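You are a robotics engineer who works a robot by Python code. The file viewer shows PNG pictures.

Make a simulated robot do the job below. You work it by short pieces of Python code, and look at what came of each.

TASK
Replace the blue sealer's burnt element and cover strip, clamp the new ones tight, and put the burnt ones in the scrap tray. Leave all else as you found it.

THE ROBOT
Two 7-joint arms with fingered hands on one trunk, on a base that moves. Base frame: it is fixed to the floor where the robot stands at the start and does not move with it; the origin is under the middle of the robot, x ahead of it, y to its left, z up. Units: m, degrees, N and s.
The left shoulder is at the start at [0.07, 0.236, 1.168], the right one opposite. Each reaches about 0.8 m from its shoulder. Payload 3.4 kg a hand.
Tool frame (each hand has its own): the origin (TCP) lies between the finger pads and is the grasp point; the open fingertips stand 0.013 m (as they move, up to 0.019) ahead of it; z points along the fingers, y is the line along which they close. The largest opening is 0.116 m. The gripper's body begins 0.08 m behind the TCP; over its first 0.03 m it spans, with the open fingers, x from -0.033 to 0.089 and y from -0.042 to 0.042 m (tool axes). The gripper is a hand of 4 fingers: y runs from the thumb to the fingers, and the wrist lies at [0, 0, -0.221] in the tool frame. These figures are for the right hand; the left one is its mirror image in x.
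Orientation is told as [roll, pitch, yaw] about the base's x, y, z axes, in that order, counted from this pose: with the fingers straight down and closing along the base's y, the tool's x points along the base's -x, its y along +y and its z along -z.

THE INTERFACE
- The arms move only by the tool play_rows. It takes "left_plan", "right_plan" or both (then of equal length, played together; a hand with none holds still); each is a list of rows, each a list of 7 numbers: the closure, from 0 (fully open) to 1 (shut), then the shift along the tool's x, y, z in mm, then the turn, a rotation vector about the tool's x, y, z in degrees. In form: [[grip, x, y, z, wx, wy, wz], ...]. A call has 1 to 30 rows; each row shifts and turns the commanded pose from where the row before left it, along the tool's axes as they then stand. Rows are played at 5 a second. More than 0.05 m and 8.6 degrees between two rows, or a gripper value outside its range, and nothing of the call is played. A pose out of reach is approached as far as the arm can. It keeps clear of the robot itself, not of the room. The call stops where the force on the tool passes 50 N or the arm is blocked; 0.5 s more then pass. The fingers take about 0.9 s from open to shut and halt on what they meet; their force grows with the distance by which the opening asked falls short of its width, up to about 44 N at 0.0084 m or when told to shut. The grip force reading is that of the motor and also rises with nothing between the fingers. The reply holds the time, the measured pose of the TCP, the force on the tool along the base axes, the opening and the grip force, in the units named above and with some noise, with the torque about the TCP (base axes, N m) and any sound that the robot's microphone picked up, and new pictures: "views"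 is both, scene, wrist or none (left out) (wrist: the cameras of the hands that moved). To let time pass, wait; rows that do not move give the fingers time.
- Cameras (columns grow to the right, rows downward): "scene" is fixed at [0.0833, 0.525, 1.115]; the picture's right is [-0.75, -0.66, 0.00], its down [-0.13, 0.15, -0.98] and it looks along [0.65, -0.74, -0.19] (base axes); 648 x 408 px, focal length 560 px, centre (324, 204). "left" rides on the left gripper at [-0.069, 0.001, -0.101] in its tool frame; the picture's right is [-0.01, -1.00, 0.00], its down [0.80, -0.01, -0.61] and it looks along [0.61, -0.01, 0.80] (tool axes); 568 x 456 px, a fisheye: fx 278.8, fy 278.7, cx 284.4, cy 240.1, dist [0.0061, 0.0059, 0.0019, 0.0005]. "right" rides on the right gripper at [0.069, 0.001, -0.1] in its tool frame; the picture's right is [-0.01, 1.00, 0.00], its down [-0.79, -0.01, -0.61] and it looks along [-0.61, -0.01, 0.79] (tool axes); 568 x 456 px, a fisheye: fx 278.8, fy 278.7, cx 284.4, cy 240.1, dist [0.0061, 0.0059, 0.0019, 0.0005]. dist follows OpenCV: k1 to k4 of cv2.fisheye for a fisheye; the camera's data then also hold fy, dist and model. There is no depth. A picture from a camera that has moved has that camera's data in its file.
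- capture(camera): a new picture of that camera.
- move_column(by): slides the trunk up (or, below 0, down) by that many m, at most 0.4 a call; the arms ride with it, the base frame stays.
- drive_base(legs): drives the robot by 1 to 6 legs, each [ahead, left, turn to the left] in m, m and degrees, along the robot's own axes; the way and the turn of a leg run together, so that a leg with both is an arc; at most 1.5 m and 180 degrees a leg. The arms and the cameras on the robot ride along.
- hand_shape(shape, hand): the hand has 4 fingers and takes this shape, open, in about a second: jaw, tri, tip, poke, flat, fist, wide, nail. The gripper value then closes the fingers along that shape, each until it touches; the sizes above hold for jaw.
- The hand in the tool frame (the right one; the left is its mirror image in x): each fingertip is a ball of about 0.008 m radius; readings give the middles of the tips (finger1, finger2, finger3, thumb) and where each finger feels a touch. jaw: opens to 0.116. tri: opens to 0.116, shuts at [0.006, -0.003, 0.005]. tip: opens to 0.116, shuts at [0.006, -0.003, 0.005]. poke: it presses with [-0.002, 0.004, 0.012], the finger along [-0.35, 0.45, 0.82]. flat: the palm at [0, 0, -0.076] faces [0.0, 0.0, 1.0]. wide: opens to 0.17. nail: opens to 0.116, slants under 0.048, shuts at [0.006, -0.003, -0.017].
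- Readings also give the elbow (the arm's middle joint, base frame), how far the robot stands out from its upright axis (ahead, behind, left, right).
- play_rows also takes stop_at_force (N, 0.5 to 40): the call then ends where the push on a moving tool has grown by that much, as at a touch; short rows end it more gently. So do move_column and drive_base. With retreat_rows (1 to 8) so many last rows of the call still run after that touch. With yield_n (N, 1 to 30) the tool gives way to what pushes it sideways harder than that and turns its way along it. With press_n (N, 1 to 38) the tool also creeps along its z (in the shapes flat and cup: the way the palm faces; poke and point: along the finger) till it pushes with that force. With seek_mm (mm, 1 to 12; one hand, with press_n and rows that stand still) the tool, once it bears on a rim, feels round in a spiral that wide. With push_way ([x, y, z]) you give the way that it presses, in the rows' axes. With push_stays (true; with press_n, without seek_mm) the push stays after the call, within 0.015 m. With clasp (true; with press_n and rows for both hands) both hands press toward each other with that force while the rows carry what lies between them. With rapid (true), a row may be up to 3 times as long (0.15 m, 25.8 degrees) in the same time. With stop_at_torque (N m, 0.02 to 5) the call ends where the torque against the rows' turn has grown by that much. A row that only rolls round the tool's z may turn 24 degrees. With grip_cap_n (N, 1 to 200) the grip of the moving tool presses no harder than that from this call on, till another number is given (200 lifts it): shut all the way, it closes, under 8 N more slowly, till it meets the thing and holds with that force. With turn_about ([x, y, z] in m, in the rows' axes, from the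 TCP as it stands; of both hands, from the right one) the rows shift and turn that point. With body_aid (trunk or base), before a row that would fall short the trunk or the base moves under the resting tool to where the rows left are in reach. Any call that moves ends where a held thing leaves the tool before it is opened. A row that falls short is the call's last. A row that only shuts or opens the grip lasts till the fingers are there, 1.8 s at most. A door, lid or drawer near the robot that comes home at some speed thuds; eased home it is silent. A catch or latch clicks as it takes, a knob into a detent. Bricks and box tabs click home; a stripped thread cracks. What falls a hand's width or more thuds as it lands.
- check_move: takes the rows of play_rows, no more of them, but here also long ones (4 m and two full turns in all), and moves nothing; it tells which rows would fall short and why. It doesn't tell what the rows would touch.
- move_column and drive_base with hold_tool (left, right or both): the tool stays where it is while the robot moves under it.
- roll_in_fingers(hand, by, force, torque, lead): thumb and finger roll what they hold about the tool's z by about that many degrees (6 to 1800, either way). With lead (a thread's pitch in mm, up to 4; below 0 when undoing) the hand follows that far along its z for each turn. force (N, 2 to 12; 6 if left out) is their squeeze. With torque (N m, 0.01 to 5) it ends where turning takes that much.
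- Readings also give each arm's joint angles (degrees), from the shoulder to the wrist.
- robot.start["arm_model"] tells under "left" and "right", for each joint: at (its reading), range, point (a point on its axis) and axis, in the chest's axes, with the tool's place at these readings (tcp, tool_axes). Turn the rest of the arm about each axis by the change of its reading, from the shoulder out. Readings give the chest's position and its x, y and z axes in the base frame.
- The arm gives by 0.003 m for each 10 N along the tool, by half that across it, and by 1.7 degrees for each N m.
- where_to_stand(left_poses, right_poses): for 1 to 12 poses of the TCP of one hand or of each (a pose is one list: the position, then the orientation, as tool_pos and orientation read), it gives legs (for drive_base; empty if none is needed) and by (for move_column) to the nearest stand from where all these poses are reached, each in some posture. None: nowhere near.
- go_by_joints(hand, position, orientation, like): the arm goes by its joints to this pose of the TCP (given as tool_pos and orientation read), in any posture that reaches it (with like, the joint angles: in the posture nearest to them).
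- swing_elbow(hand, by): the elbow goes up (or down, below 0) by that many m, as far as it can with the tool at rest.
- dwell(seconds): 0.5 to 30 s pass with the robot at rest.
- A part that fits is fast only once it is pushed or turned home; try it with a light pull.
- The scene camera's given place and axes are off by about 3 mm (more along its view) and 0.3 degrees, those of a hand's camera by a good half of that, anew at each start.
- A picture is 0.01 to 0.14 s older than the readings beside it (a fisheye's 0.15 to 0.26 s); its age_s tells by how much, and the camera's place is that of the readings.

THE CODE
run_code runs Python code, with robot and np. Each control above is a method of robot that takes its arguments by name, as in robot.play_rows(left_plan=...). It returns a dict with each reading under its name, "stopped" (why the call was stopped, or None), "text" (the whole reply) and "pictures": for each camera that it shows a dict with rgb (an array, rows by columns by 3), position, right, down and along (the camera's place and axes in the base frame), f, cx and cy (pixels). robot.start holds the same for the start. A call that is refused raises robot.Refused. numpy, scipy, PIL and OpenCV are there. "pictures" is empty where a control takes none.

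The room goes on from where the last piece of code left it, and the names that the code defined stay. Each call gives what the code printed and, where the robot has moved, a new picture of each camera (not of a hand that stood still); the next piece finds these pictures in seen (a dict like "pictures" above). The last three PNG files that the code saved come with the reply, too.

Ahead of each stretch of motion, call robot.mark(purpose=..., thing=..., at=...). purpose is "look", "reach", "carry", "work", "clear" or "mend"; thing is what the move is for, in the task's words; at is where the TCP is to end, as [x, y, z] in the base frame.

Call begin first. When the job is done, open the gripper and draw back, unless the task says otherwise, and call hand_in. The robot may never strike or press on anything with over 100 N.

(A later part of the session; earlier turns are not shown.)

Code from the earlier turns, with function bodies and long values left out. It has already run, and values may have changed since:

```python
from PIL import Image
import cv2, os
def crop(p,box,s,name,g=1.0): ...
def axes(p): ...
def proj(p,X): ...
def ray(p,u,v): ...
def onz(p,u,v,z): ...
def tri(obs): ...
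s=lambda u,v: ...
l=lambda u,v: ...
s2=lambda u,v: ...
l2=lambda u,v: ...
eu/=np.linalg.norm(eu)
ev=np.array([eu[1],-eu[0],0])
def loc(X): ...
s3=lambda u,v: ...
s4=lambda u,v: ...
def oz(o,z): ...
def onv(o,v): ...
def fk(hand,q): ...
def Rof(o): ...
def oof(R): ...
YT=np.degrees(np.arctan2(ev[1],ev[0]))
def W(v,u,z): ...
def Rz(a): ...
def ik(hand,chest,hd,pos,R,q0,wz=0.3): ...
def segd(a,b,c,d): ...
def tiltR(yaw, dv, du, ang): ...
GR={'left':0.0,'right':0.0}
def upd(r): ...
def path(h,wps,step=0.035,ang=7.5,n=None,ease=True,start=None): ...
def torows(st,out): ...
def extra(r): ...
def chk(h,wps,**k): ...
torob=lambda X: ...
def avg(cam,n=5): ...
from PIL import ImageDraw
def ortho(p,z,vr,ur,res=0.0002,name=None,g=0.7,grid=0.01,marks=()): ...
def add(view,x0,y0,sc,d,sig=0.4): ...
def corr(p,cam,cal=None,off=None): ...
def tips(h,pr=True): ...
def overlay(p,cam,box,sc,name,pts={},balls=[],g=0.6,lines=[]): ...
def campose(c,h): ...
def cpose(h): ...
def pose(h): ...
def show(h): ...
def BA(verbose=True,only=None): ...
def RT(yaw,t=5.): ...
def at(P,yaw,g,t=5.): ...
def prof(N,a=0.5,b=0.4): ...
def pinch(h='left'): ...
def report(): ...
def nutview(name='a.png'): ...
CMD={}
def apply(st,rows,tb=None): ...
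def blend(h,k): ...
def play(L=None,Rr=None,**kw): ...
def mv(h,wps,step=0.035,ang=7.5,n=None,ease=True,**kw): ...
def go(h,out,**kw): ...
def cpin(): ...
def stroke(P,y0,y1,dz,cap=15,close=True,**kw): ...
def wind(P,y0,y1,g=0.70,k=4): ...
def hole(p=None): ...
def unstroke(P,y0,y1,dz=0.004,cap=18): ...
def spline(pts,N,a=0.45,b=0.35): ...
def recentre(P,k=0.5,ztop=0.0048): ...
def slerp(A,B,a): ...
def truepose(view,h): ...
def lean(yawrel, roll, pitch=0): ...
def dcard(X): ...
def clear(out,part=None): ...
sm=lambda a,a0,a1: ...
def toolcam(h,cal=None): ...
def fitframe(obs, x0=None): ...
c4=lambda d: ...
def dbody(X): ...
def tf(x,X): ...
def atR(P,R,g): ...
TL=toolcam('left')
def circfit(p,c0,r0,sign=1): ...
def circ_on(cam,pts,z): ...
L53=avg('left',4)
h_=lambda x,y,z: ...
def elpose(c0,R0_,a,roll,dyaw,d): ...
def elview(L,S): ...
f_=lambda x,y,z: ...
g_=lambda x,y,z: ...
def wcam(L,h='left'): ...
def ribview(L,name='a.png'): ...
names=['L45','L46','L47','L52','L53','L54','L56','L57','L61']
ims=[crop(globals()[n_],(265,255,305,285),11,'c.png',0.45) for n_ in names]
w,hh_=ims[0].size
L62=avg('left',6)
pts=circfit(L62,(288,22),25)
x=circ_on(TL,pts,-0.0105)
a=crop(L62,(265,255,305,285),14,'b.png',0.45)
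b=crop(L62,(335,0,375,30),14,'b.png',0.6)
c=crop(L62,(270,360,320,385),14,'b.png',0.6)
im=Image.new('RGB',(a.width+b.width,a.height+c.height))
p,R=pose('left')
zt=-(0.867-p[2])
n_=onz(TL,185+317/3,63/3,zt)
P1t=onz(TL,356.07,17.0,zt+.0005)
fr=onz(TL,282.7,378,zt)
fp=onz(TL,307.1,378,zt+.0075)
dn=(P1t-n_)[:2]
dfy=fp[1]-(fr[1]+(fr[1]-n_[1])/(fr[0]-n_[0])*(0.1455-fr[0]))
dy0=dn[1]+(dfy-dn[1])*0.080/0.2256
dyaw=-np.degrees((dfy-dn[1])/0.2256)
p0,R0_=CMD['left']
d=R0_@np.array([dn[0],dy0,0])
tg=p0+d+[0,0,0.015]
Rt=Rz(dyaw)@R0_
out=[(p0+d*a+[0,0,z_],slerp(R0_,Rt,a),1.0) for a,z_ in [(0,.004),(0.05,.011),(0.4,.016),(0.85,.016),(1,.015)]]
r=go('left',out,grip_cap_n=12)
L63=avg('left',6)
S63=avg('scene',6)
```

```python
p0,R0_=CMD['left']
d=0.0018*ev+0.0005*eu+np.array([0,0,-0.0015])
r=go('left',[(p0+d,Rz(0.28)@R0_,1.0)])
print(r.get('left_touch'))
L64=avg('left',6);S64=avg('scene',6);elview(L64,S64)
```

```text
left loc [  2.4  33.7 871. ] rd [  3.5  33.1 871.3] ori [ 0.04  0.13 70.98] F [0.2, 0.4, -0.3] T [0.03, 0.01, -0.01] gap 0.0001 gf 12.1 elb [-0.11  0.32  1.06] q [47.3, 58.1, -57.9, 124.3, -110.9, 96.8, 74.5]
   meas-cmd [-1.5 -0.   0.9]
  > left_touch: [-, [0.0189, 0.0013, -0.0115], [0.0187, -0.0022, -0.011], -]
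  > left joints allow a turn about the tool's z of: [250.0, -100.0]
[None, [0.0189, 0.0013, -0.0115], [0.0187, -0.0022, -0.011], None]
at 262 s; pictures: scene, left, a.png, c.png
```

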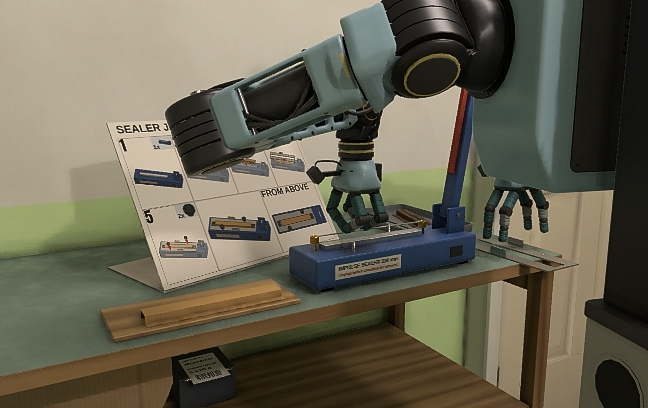

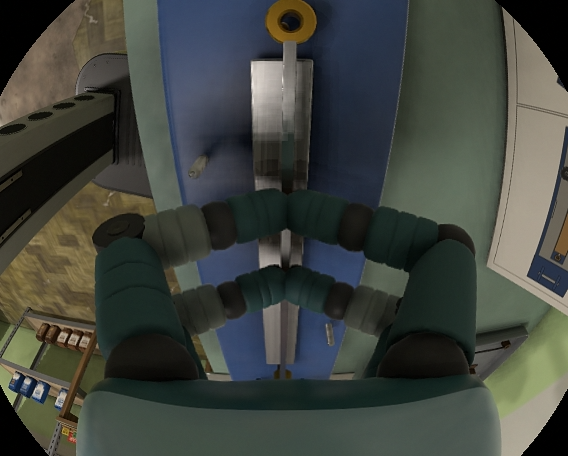

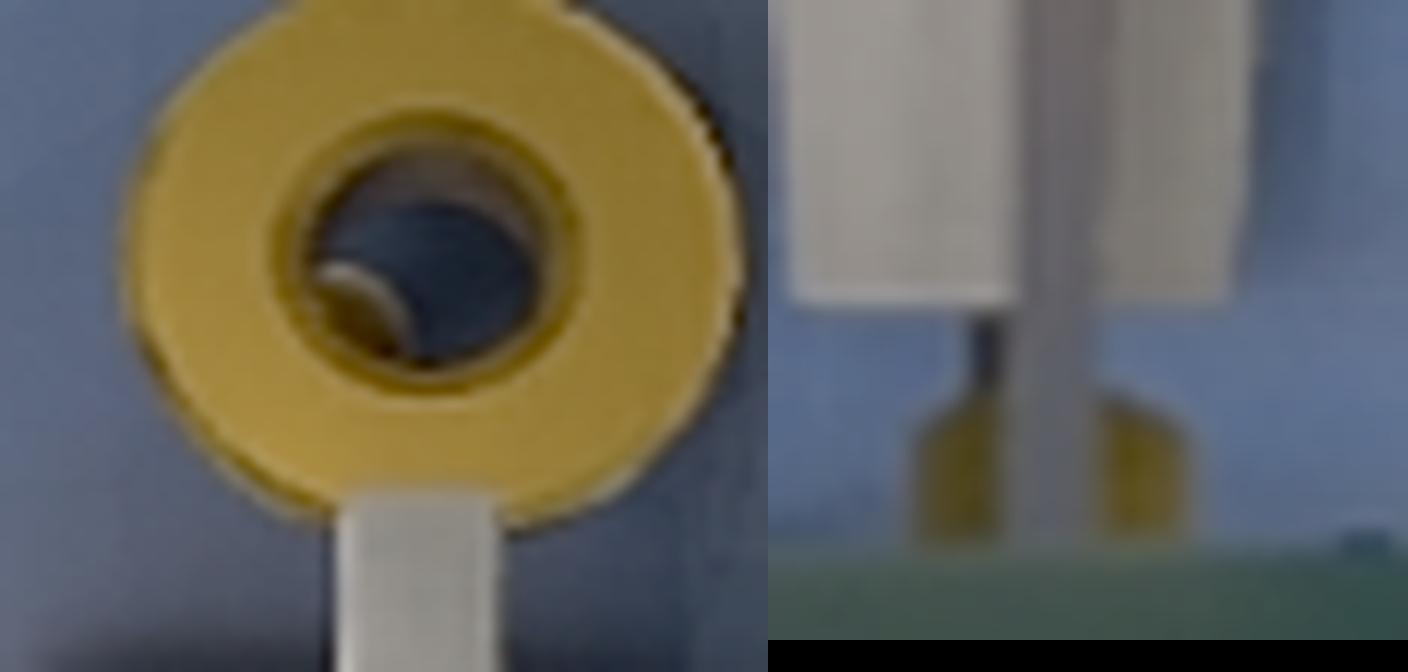

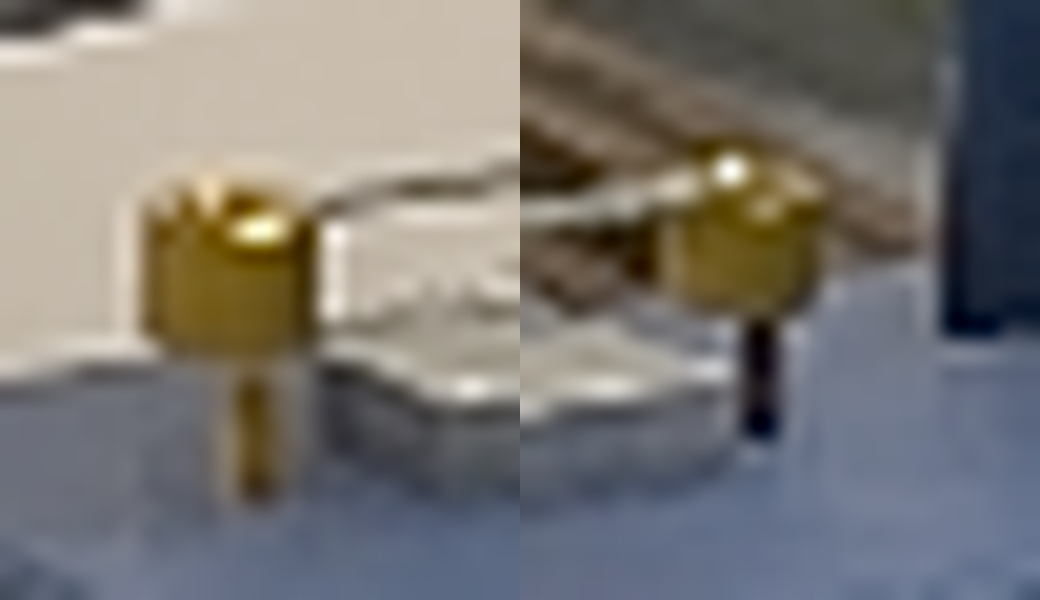

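```python
def shift(A,B,box):
    a=cv2.cvtColor(A['rgb'],cv2.COLOR_RGB2GRAY).astype(np.float32);b=cv2.cvtColor(B['rgb'],cv2.COLOR_RGB2GRAY).astype(np.float32)
    x0,y0,x1,y1=box;m=10
    X0,Y0=max(0,x0-m),max(0,y0-m)
    t=cv2.resize(a[y0:y1,x0:x1],None,fx=6,fy=6,interpolation=cv2.INTER_CUBIC);s=cv2.resize(b[Y0:y1+m,X0:x1+m],None,fx=6,fy=6,interpolation=cv2.INTER_CUBIC)
    c=cv2.matchTemplate(s,t,cv2.TM_CCOEFF_NORMED);j,i=np.unravel_index(c.argmax(),c.shape)
    return np.array([i/6-(x0-X0),j/6-(y0-Y0)]).round(2),round(float(c.max()),2)
for a,b in [('L59','L60'),('L60','L61'),('L61','L62'),('L62','L63'),('L63','L64')]:
    A,B=globals()[a],globals()[b]
    print(a,b,'shelf',shift(A,B,(15,325,75,400)),'floor',shift(A,B,(75,40,115,100)),'floor2',shift(A,B,(20,170,80,230)))
```

```text
L59 L60 shelf (array([-1.17,  1.83]), 0.98) floor (array([-3.,  0.]), 0.98) floor2 (array([-2.5 ,  1.83]), 1.0)
L60 L61 shelf (array([-0.17, -0.17]), 0.99) floor (array([-0.83,  0.17]), 0.99) floor2 (array([-0.83, -0.17]), 1.0)
L61 L62 shelf (array([-0.17, -0.17]), 0.99) floor (array([ 0.  , -0.33]), 0.99) floor2 (array([-0.17, -0.17]), 1.0)
L62 L63 shelf (array([ 0.  , -2.17]), 0.97) floor (array([-0.67,  1.5 ]), 0.97) floor2 (array([-0.17, -2.17]), 1.0)
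L63 L64 shelf (array([-0.67,  0.5 ]), 0.99) floor (array([-1.83,  1.  ]), 0.99) floor2 (array([-1.5,  1. ]), 1.0)
at 262 s; pictures: none, as the robot has not moved
```

```python
p0,R0_=CMD['left']
d=-0.0024*ev-0.0006*eu+np.array([0,0,-0.0008])
r=go('left',[(p0+d,R0_,1.0)])
print(r.get('left_touch'))
L65=avg('left',6);S65=avg('scene',6);elview(L65,S65)
```

```text
left loc [  2.1  34.5 870.6] rd [  1.9  32.1 870.8] ori [ 0.04  0.09 71.11] F [-0.1, 0.1, -0.7] T [0.04, -0.03, 0.0] gap 0.0001 gf 11.4 elb [-0.11  0.32  1.07] q [47.1, 58.1, -58.0, 124.8, -111.0, 96.8, 75.0]
   meas-cmd [1.  1.4 1. ]
  > left_touch: [-, [0.019, 0.0018, -0.0113], [0.0184, -0.0024, -0.0107], -]
  > left joints allow a turn about the tool's z of: [250.0, -100.0]
[None, [0.019, 0.0018, -0.0113], [0.0184, -0.0024, -0.0107], None]
at 263 s; pictures: scene, a.png, c.png
```

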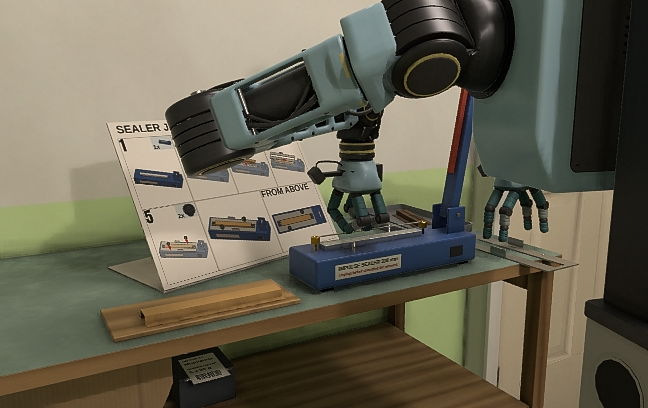

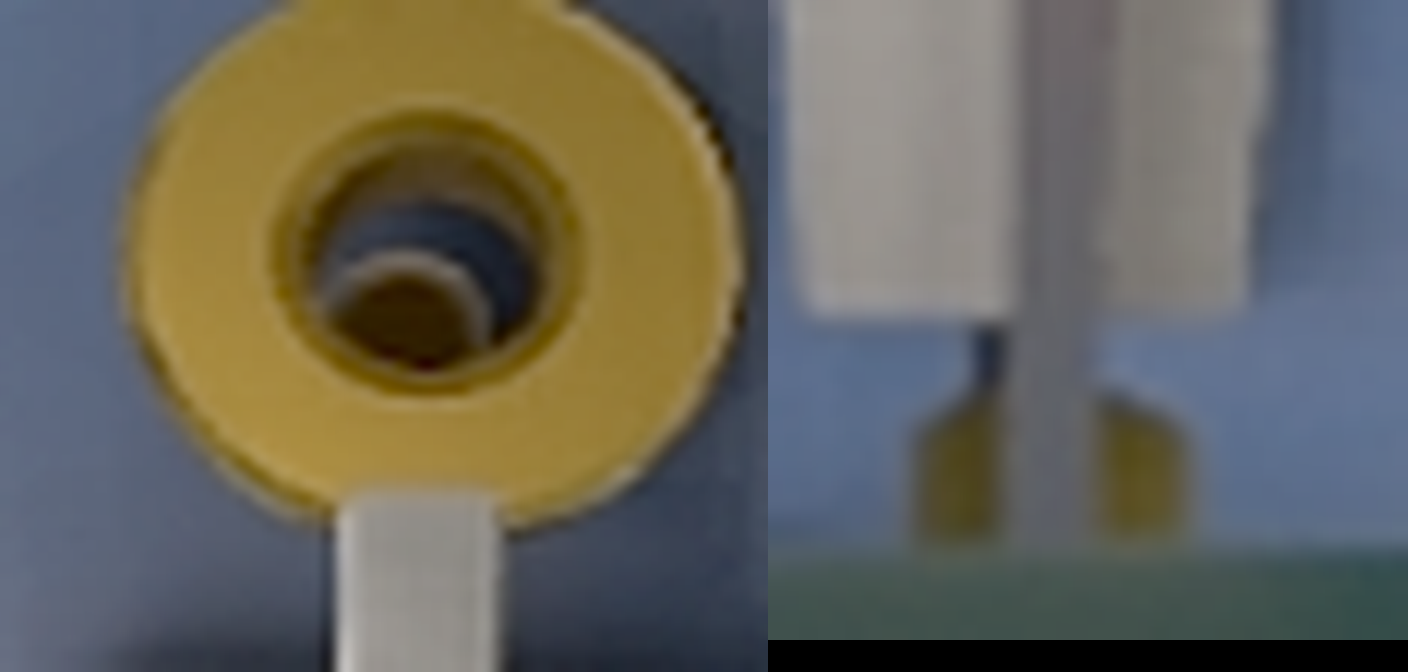

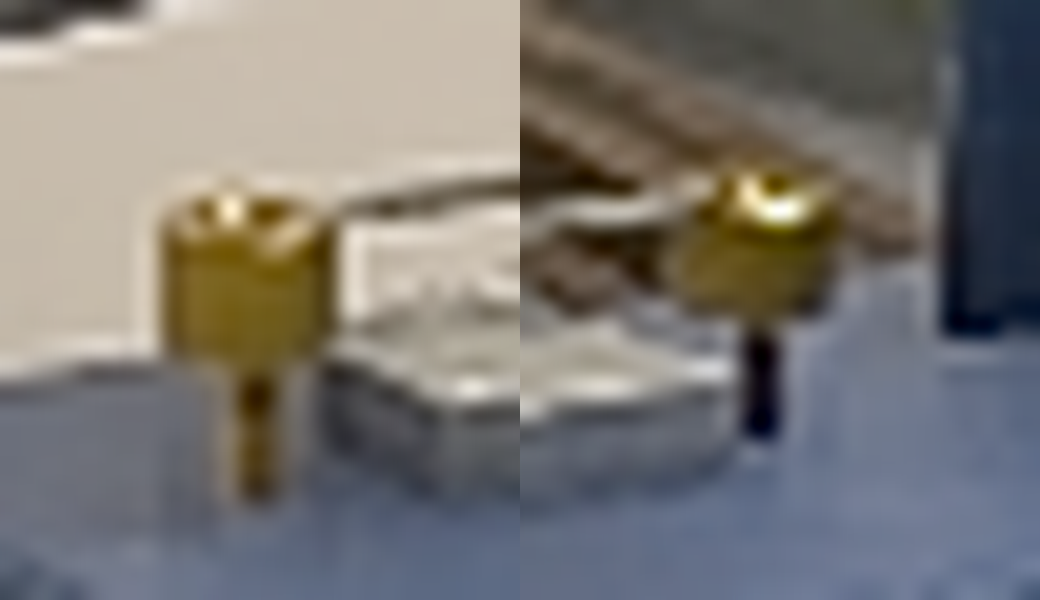

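```python
p0,R0_=CMD['left']
d=-0.0008*ev-0.0004*eu+np.array([0,0,-0.0025])
r=go('left',[(p0+d*[1,1,0.3],Rz(-0.4)@R0_,1.0),(p0+d,Rz(-0.4)@R0_,1.0)],stop_at_force=2)
print(r.get('left_touch'))
L66=avg('left',6);S66=avg('scene',6);elview(L66,S66)
```

```text
left loc [  0.1  32.2 866.7] rd [ -1.5  31.2 867.3] ori [ 0.07  0.22 70.76] F [0.2, 0.2, 0.6] T [-0.05, 0.02, 0.04] gap 0.0001 gf 12.3 elb [-0.11  0.32  1.06] q [46.7, 58.2, -58.2, 125.0, -111.4, 96.4, 74.8]
   meas-cmd [-0.5 -0.8 -0.6]
  > left_touch: [-, [0.0189, 0.0026, -0.011], [0.0182, -0.0018, -0.0111], -]
  > left joints allow a turn about the tool's z of: [250.0, -100.0]
[None, [0.0189, 0.0026, -0.011], [0.0182, -0.0018, -0.0111], None]
at 264 s; pictures: scene, left, a.png, c.png
```

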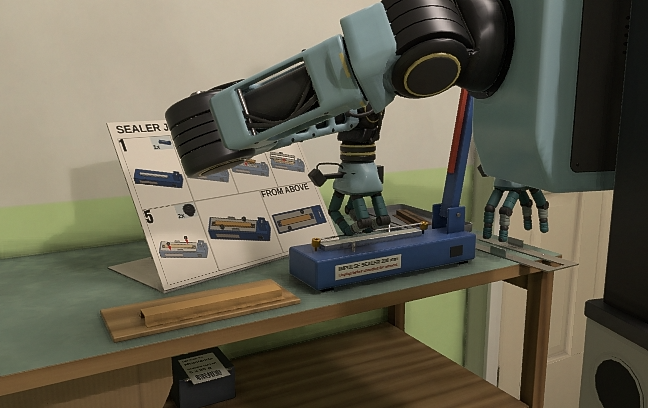

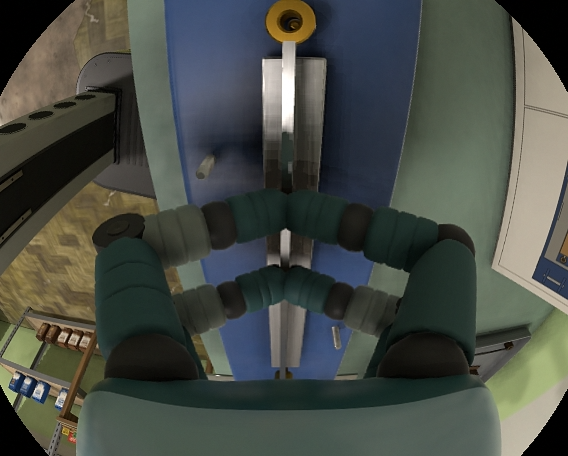

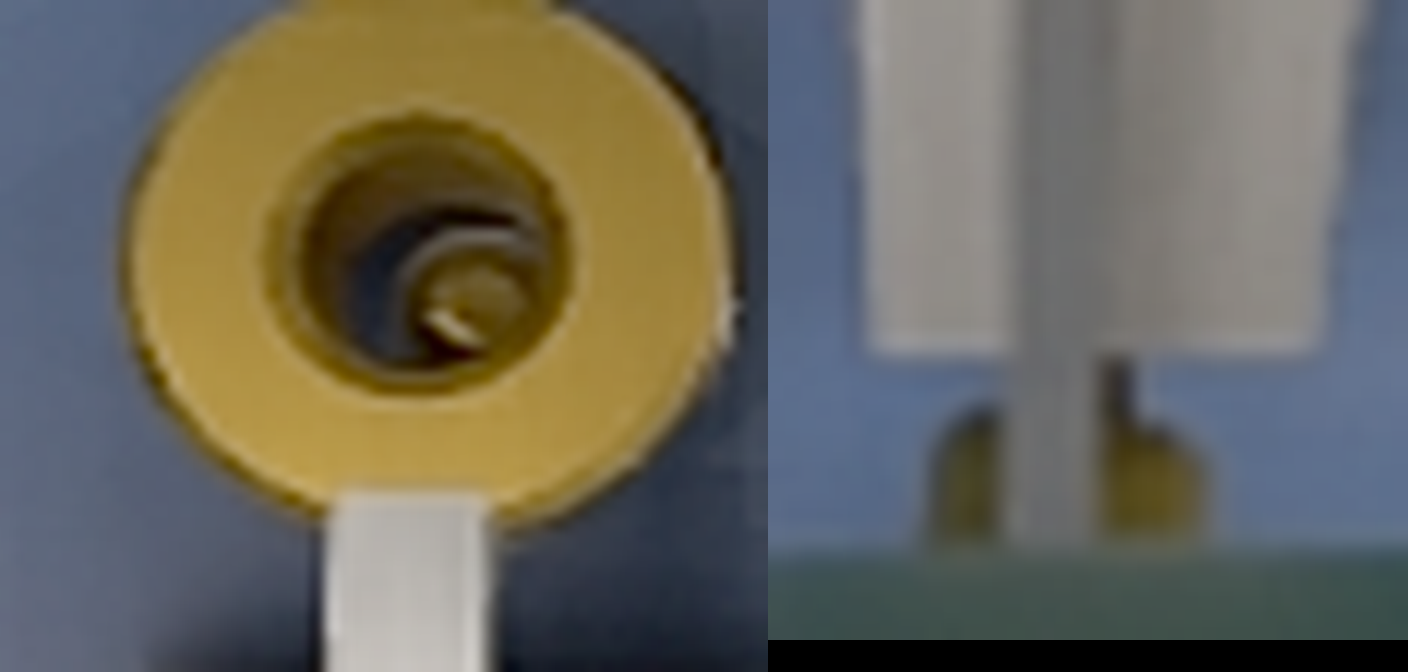

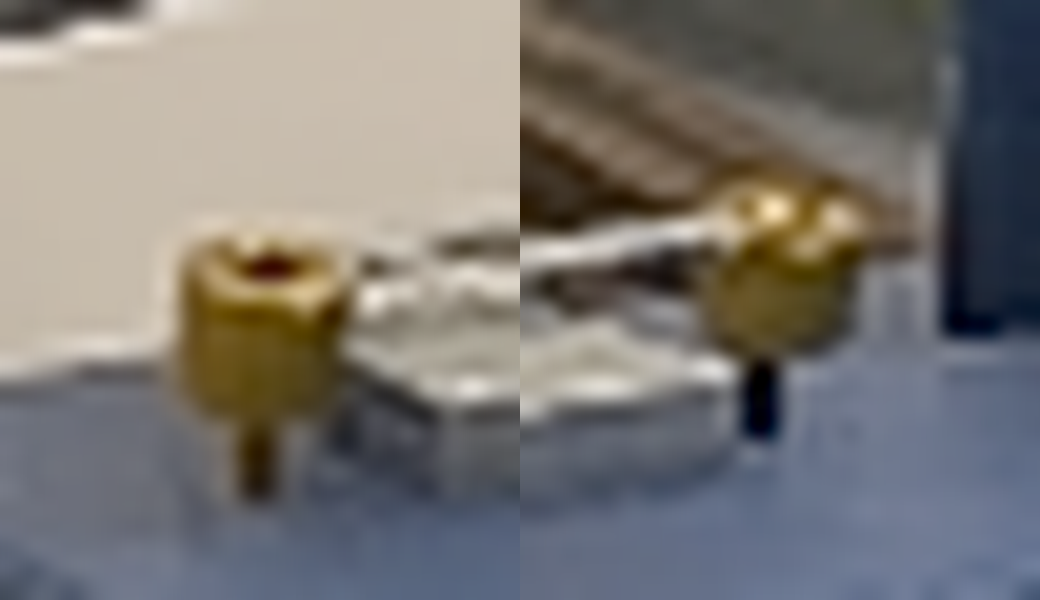

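```python
p0,R0_=CMD['left']
d=0.0014*ev
out=[(p0+d+[0,0,-z_],Rz(0.1)@R0_,1.0) for z_ in (0.0015,0.0045)]
r=go('left',out,stop_at_force=2.5)
print(r.get('left_touch'))
L67=avg('left',6);S67=avg('scene',6);elview(L67,S67)
```

```text
left loc [  1.8  32.4 862.8] rd [  0.4  32.8 863.8] ori [-0.12 -0.2  70.7 ] F [-0.2, -0.7, 0.1] T [0.02, 0.01, 0.01] gap 0.0001 gf 12.0 elb [-0.11  0.32  1.07] q [46.6, 57.7, -58.7, 124.3, -112.2, 96.5, 74.7]
   meas-cmd [ 0.  -0.5  0.2]
  > left_touch: [-, [0.0196, 0.0012, -0.0111], [0.0187, -0.0021, -0.0112], -]
  > left joints allow a turn about the tool's z of: [250.0, -110.0]
[None, [0.0196, 0.0012, -0.0111], [0.0187, -0.0021, -0.0112], None]
at 265 s; pictures: scene, left, a.png, c.png
```

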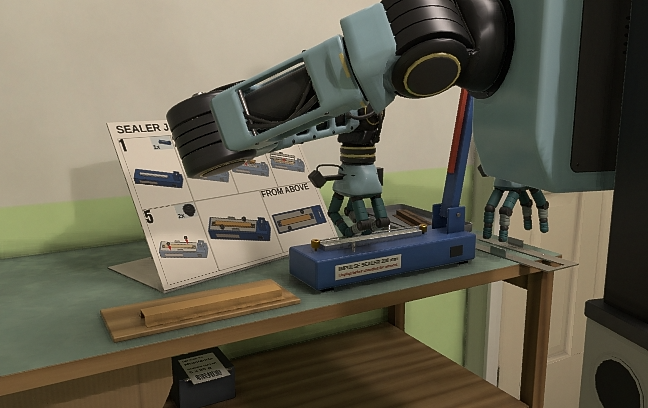

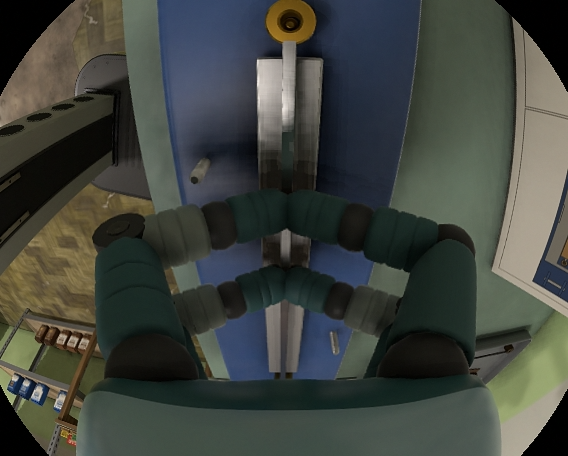

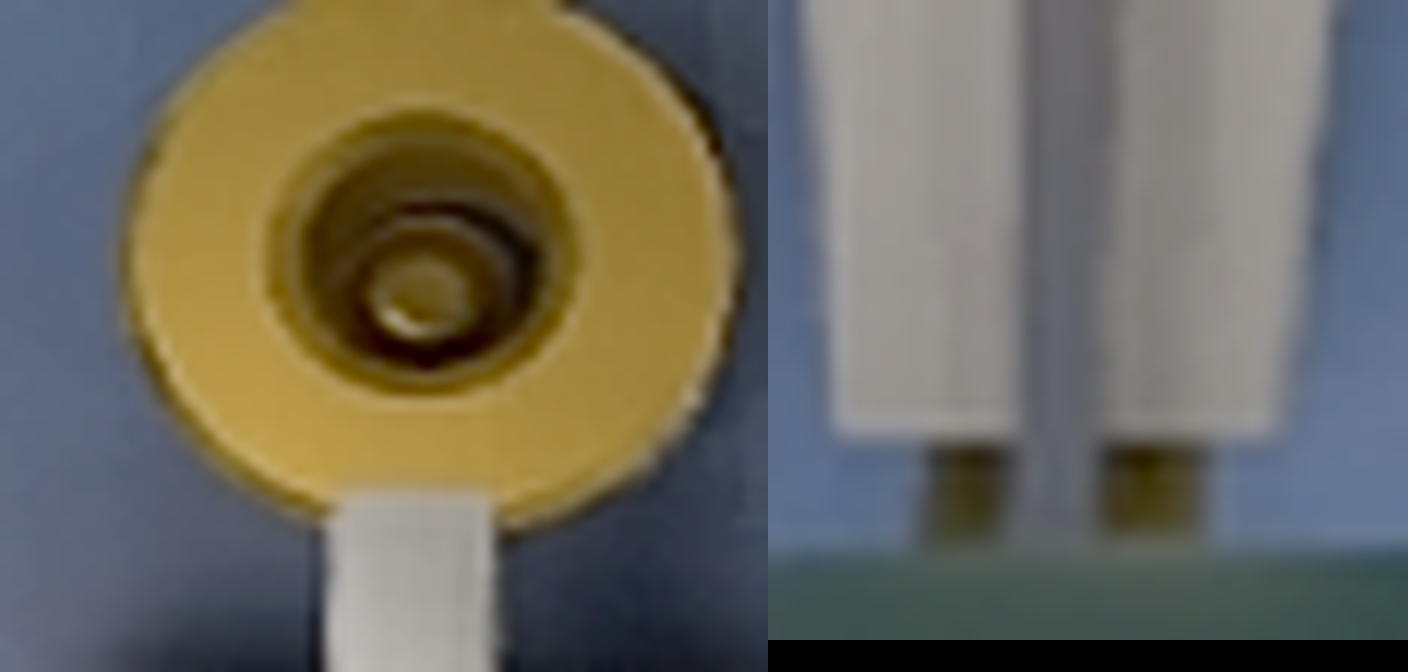

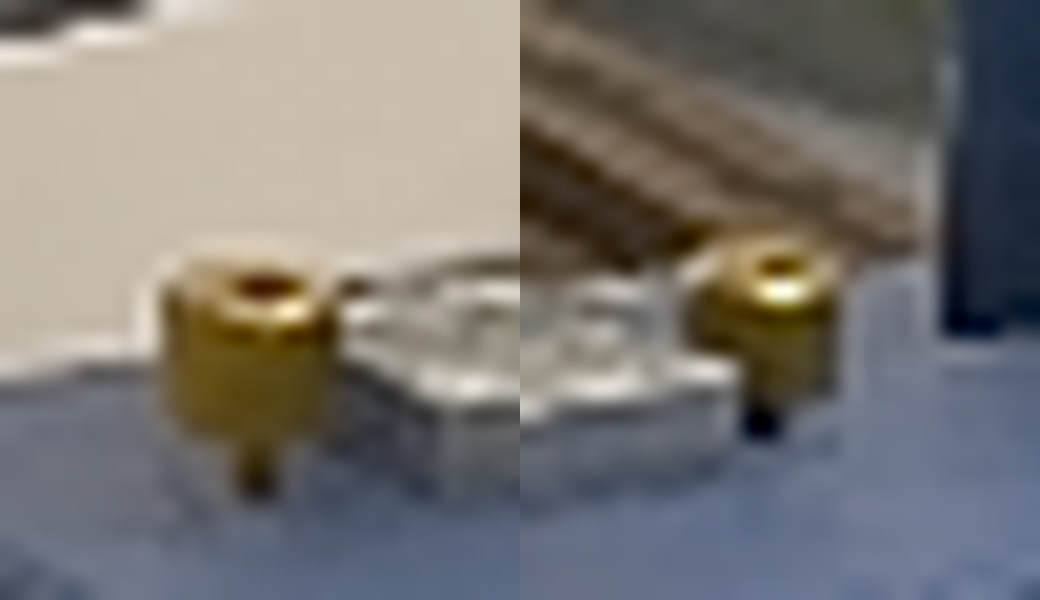

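```python
p0,R0_=CMD['left']
out=[(p0+[0,0,-z_],R0_,1.0) for z_ in (0.003,0.0052,0.0068)]
r=go('left',out,stop_at_force=2.0)
print(r.get('left_touch'))
L68=avg('left',6);S68=avg('scene',6);elview(L68,S68)
```

```text
left loc [  1.9  32.8 856.8] rd [  2.6  32.8 856.1] ori [-0.08 -0.1  70.52] F [-0.2, 0.4, -0.3] T [-0.03, 0.03, 0.0] gap 0.0001 gf 11.6 elb [-0.11  0.32  1.06] q [46.1, 57.7, -59.1, 124.0, -112.9, 95.6, 74.4]
   meas-cmd [0.  0.1 0.8]
STOPPED stopped in row 3 (left hand): the force on the tool changed by as much as was asked; the commanded pose now lies on the row's line, as far along as the tool got
  > left_touch: [-, [0.0191, 0.0005, -0.0111], [0.0189, -0.0022, -0.0108], -]
  > left joints allow a turn about the tool's z of: [250.0, -110.0]
  > stopped in row 3 (left hand): the force on the tool changed by as much as was asked; the commanded pose now lies on the row's line, as far along as the tool got
[None, [0.0191, 0.0005, -0.0111], [0.0189, -0.0022, -0.0108], None]
at 266 s; pictures: scene, left, a.png, c.png
```

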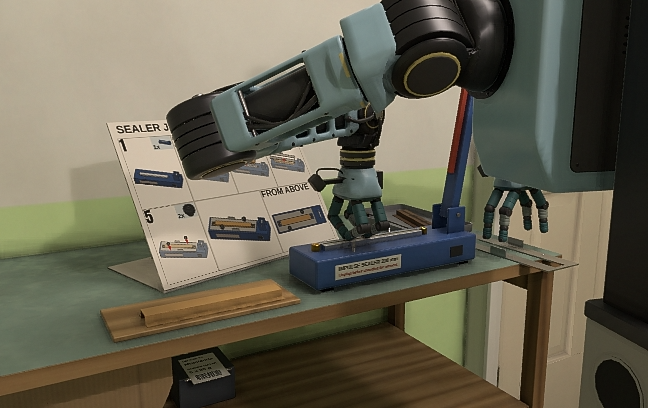

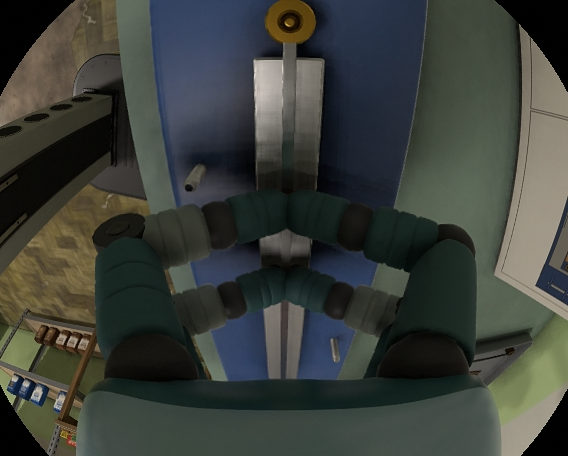

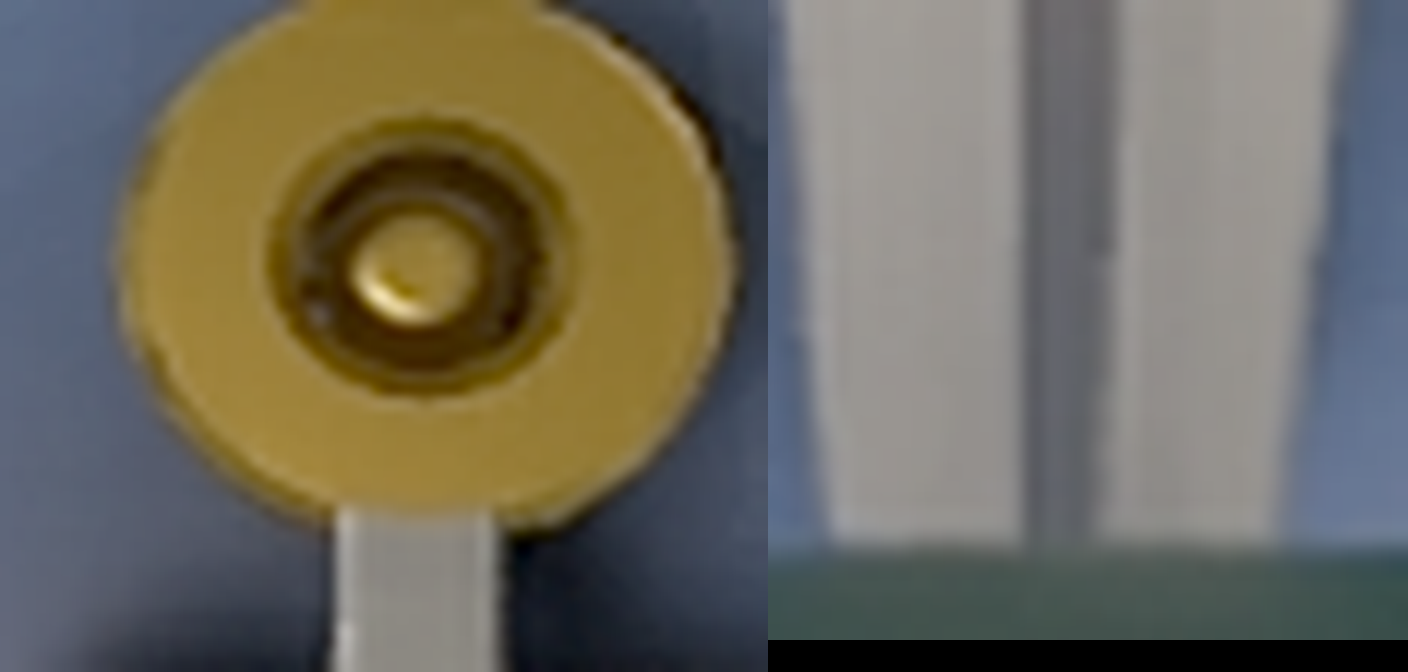

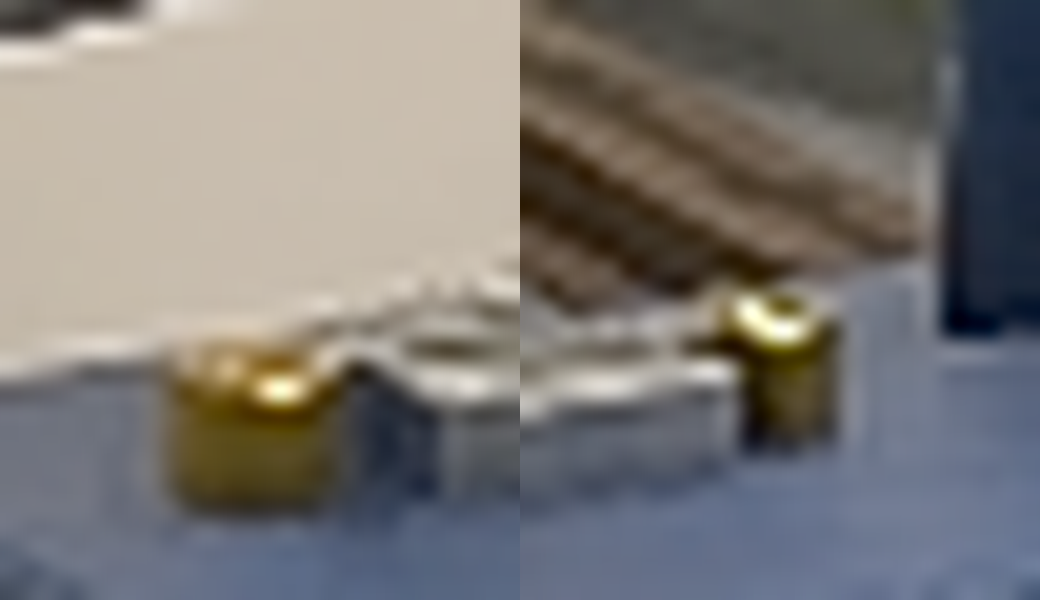

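```python
p0,R0_=CMD['left']
robot.mark(purpose="clear",thing="new element",at=[float(x) for x in p0+[0,0,.03]])
r=go('left',[(p0,R0_,0.90),(p0+[0,0,.001],R0_,0.90),(p0+[0,0,.008],R0_,0.90),(p0+[0,0,.022],R0_,0.90)])
L69=avg('left',5);S69=avg('scene',5)
crop(L69,(185,0,385,390),3,'a.png',0.6)
crop(S69,(300,200,450,275),8,'b.png',0.7)
```

```text
left loc [  1.9  31.8 880. ] rd [  3.1  32.2 881.7] ori [-0.12 -0.16 70.63] F [-0.6, 0.1, 0.6] T [0.0, -0.01, -0.03] gap 0.0122 gf 0.1 elb [-0.11  0.31  1.07] q [48.2, 57.8, -57.2, 125.3, -110.0, 98.6, 75.1]
   meas-cmd [ 0.1 -1.   1.2]
  > left joints allow a turn about the tool's z of: [250.0, -100.0]
at 268 s; pictures: scene, left, a.png, b.png
```

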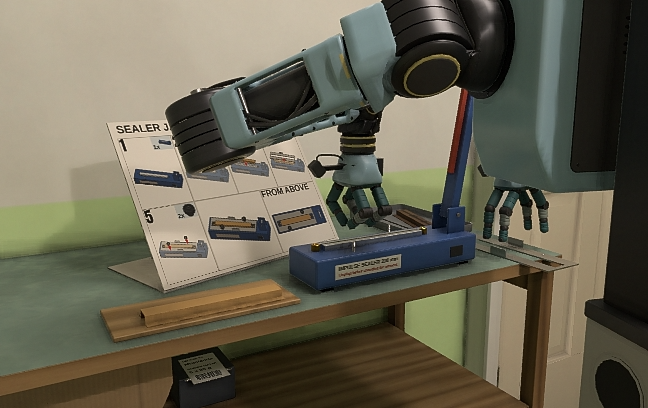

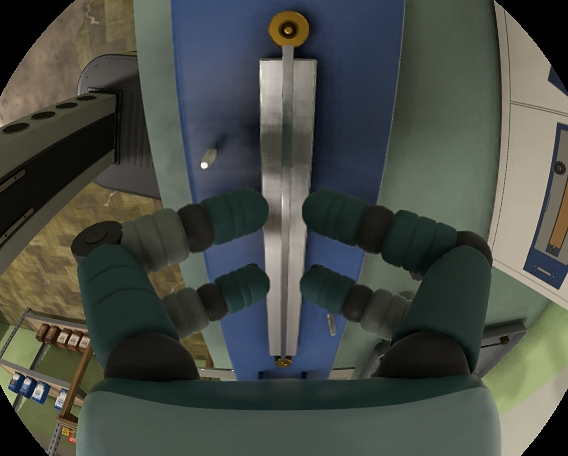

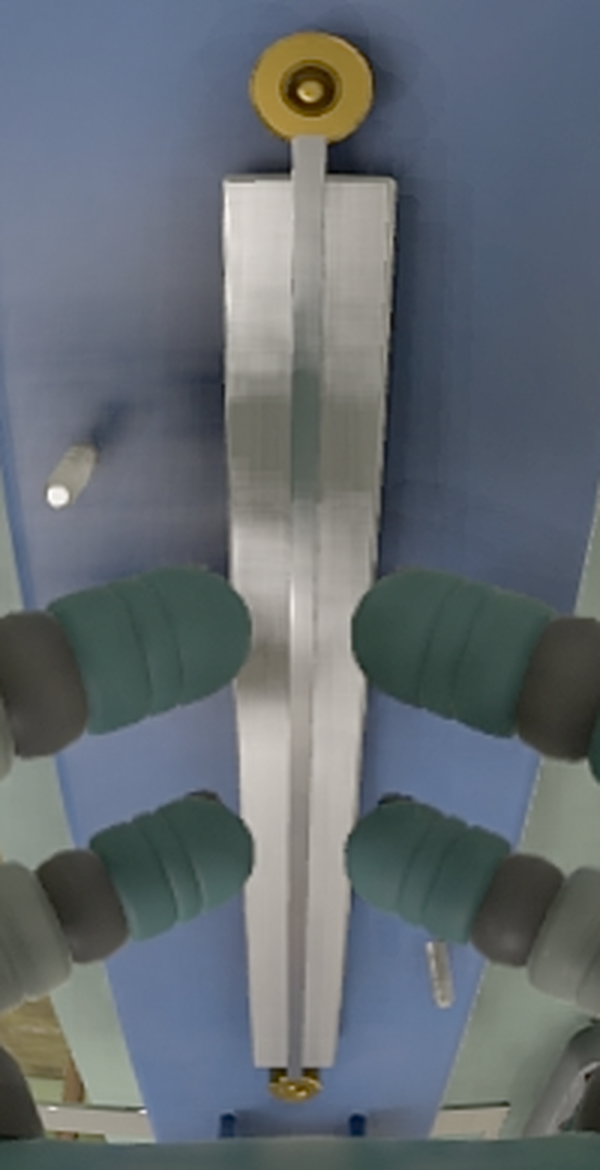

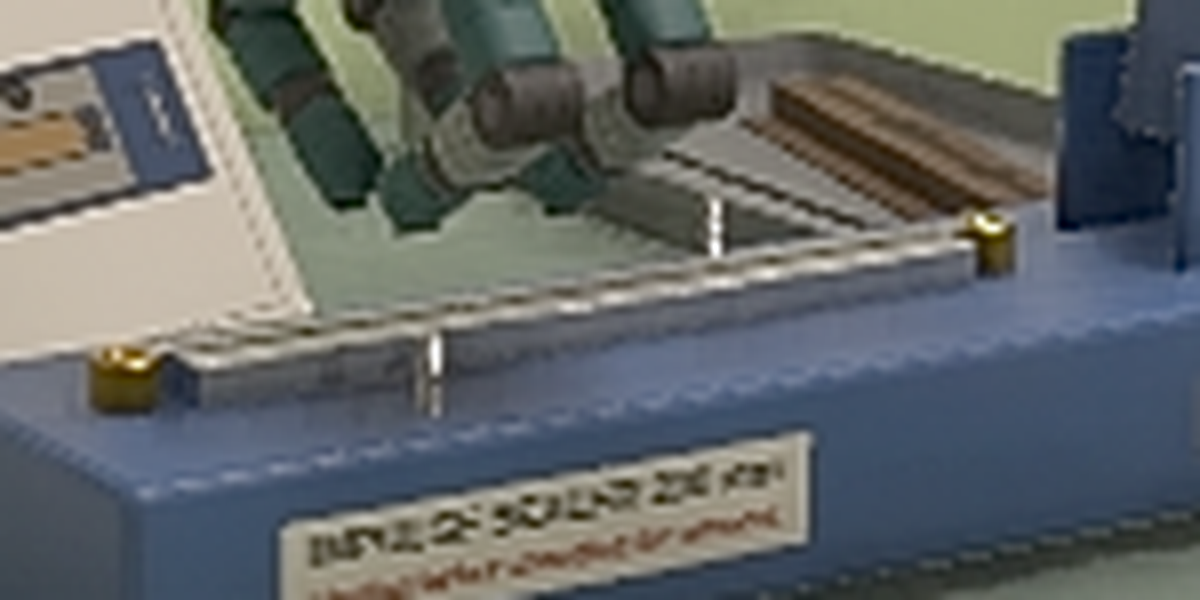

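```python
q=corr(L53,'left')
crop(L53,(115,125,235,175),10,'a.png',0.6);crop(L53,(195,340,275,385),14,'b.png',0.6)
for nm_,uv,z in [('NL',(134,153.5),.820),('FL',(186.5,146),.820),('FR',(243.5,373.5),.820),('flFL',(217,136.5),.8084),('flNL',(126.5,147.5),.8084),('flFR',(256,363),.8084)]:
    print(nm_,(1000*loc(onz(q,*uv,z))).round(1))
```

```text
NL [-53.5 401.6 820. ]
FL [-26.7 402.5 820. ]
FR [-23.6 197.  820. ]
flFL [-15.5 402.5 808.4]
flNL [-64.3 401.7 808.4]
flFR [-12.7 197.2 808.4]
at 268 s; pictures: a.png, b.png
```

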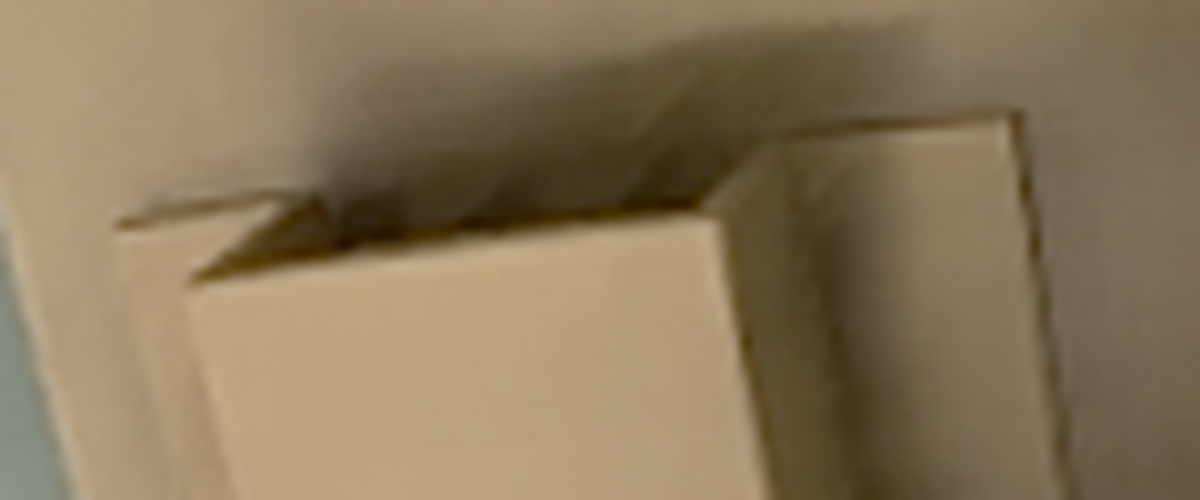

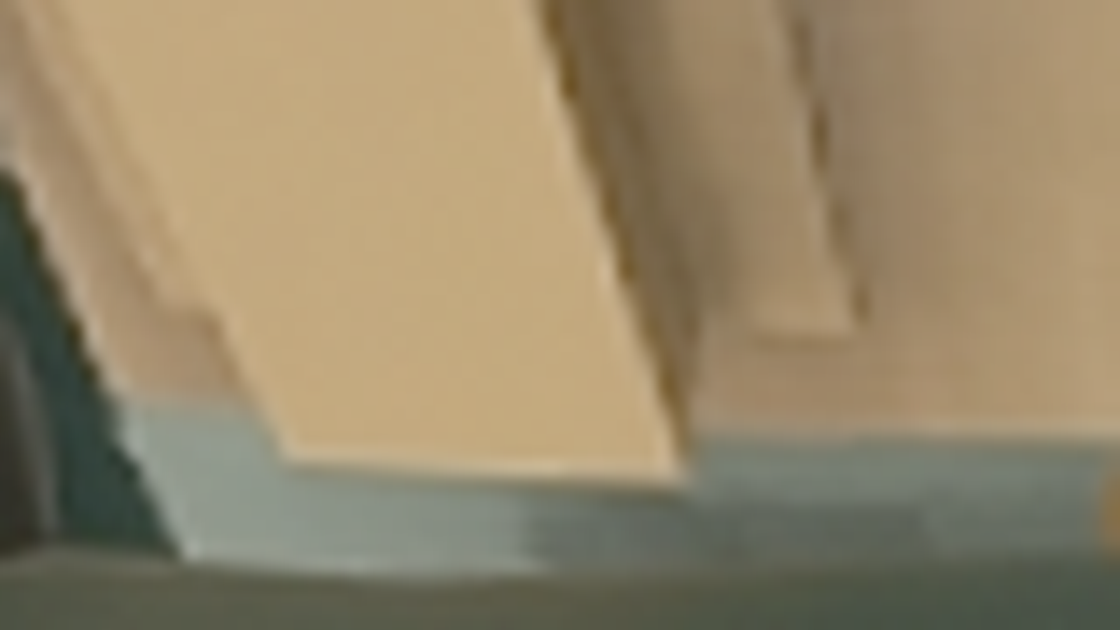

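```python
p0,R0_=CMD['left']
RC=Rof([0,0,YT+90.9]);tg=W(-.0388,.322,.843)
pp,f=spline([p0,p0+0.06*eu+[0,0,.012],W(-.025,.24,.893),W(-.0388,.322,.875),tg],11,0.4,0.35)
out=[(q,slerp(R0_,RC,a),0.90-0.2*a) for q,a in zip(pp,f)]
for q,Q,g in out: print((1000*loc(q)).round(0),end=' ')
robot.mark(purpose="reach",thing="new cover strip",at=[float(x) for x in W(-.0388,.322,.822)])
print(robot.check_move(left_plan=torows(CMD['left'],out))['text'][:100])
r=go('left',out)
r=upd(robot.hand_shape(shape='jaw',hand='left'));GR['left']=0
show('left');tips('left')
L70=avg('left',6)
Image.fromarray(L70['rgb']).resize((1136,912),Image.BICUBIC).save('a.png')
```

```text
[  2.  45. 881.] [ -1.  76. 885.] [ -5. 107. 886.] [ -9. 139. 887.] [-14. 170. 887.] [-18. 201. 885.] [-24. 232. 882.] [-29. 262. 878.] [-34. 292. 870.] [-38. 319. 853.] [-39. 322. 843.] every row is in reach
left fingertips at the last pose, as now bent (base frame): [[0.703, 0.097, 0.
left loc [-39.9 322.4 844.1] rd [-39.3 318.9 844.7] ori [-0.1   0.01 71.09] F [0.6, 0.2, 0.3] T [-0.01, 0.01, 0.0] gap 0.0332 gf 0.0 elb [-0.27  0.4   1.25] q [37.3, 115.5, -71.5, 123.3, -89.1, 53.1, 27.2]
   meas-cmd [-1.1  0.4  1.1]
  > left joints allow a turn about the tool's z of: [200.0, -140.0]
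left loc [-39.7 322.2 844.1] rd [-39.1 318.7 844.7] ori [-0.12  0.02 71.07] F [-0.6, 0.8, -0.2] T [-0.01, 0.01, -0.01] gap 0.1152 gf 0.0 elb [-0.27  0.4   1.25] q [37.3, 115.4, -71.5, 123.3, -89.1, 53.1, 27.2]
tips tool [[-19.0, 65.4, 4.5], [18.9, 64.9, 5.2], [19.4, -65.3, 5.2], [-19.0, -65.4, 5.4]] 
 loc [[-105.4, 340.2, 839.5], [-104.3, 302.3, 838.8], [25.9, 303.7, 839.1], [25.4, 342.1, 838.8]]
at 272 s; pictures: scene, left, a.png
```

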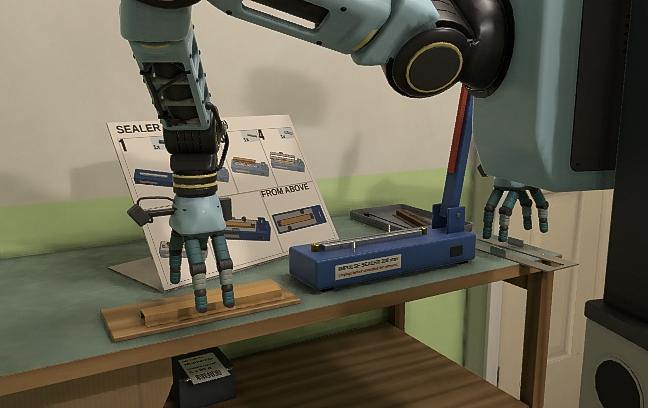

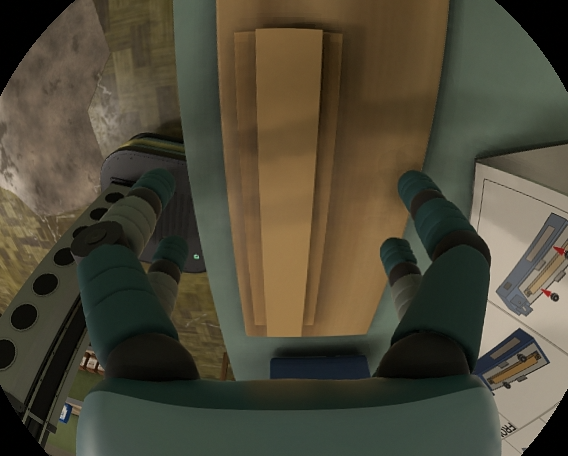

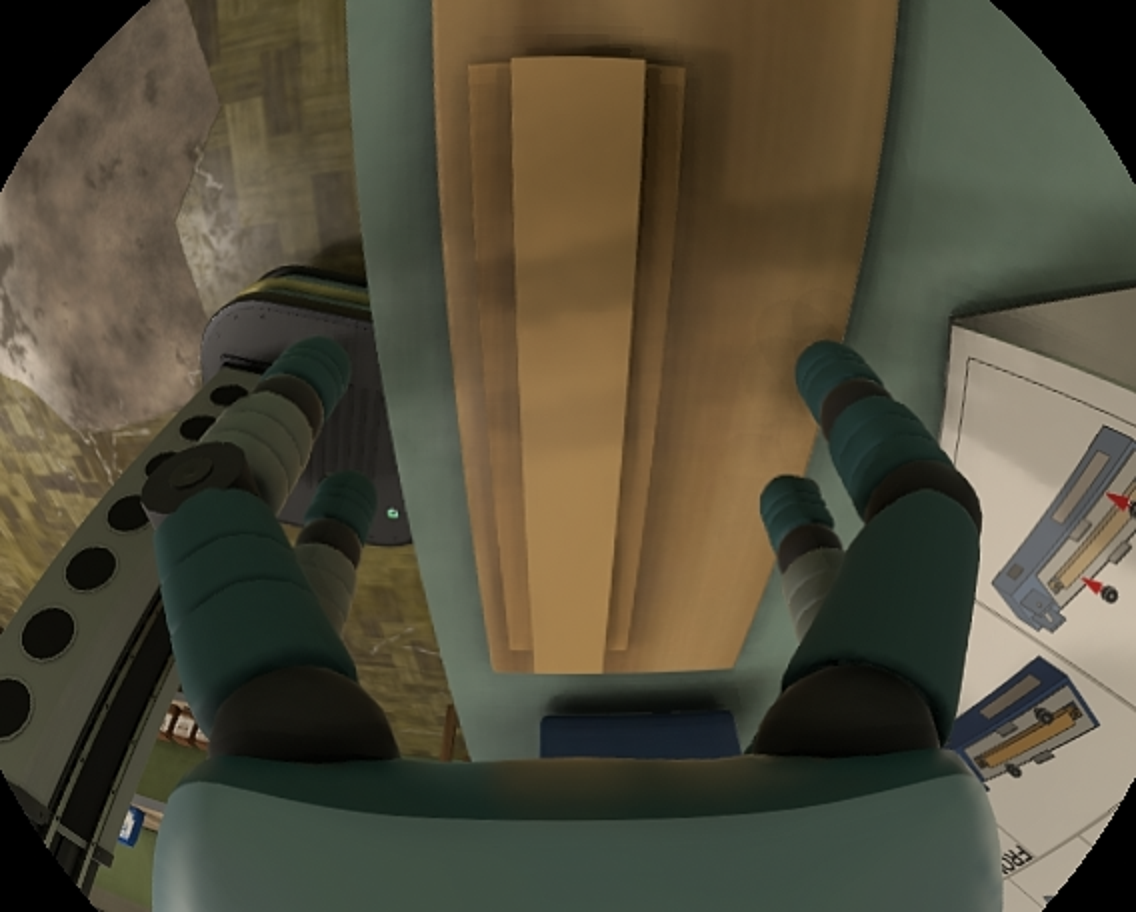

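```python
a=crop(L70,(225,15,355,50),10,'a.png',0.6);b=crop(L70,(240,310,330,345),14,'a.png',0.6)
im=Image.new('RGB',(1300,a.height+b.height));im.paste(a,(0,0));im.paste(b,(0,a.height));im.save('a.png')
zt=pose('left')[0][2]-.820
for nm_,uv,dz in [('NL',(256,28.8),0),('FL',(322.5,29.8),0),('NR',(267.3,336.3),0),('FR',(301.3,336.3),0),('flNL',(234.5,33),.0116),('flFL',(342.5,34.2),.0116),('flNR',(255,324.7),.0116),('flFR',(313.3,324.7),.0116)]:
    print(nm_,(1000*onz(TL,*uv,zt+dz)).round(1))
```

```text
NL [-81.8  12.7  24.1]
FL [-81.8 -14.1  24.1]
NR [121.6  13.3  24.1]
FR [121.4 -13.8  24.1]
flNL [-81.5  23.4  35.7]
flFL [-81.7 -24.6  35.7]
flNR [122.   23.9  35.7]
flFR [121.8 -24.3  35.7]
at 272 s; pictures: a.png
```

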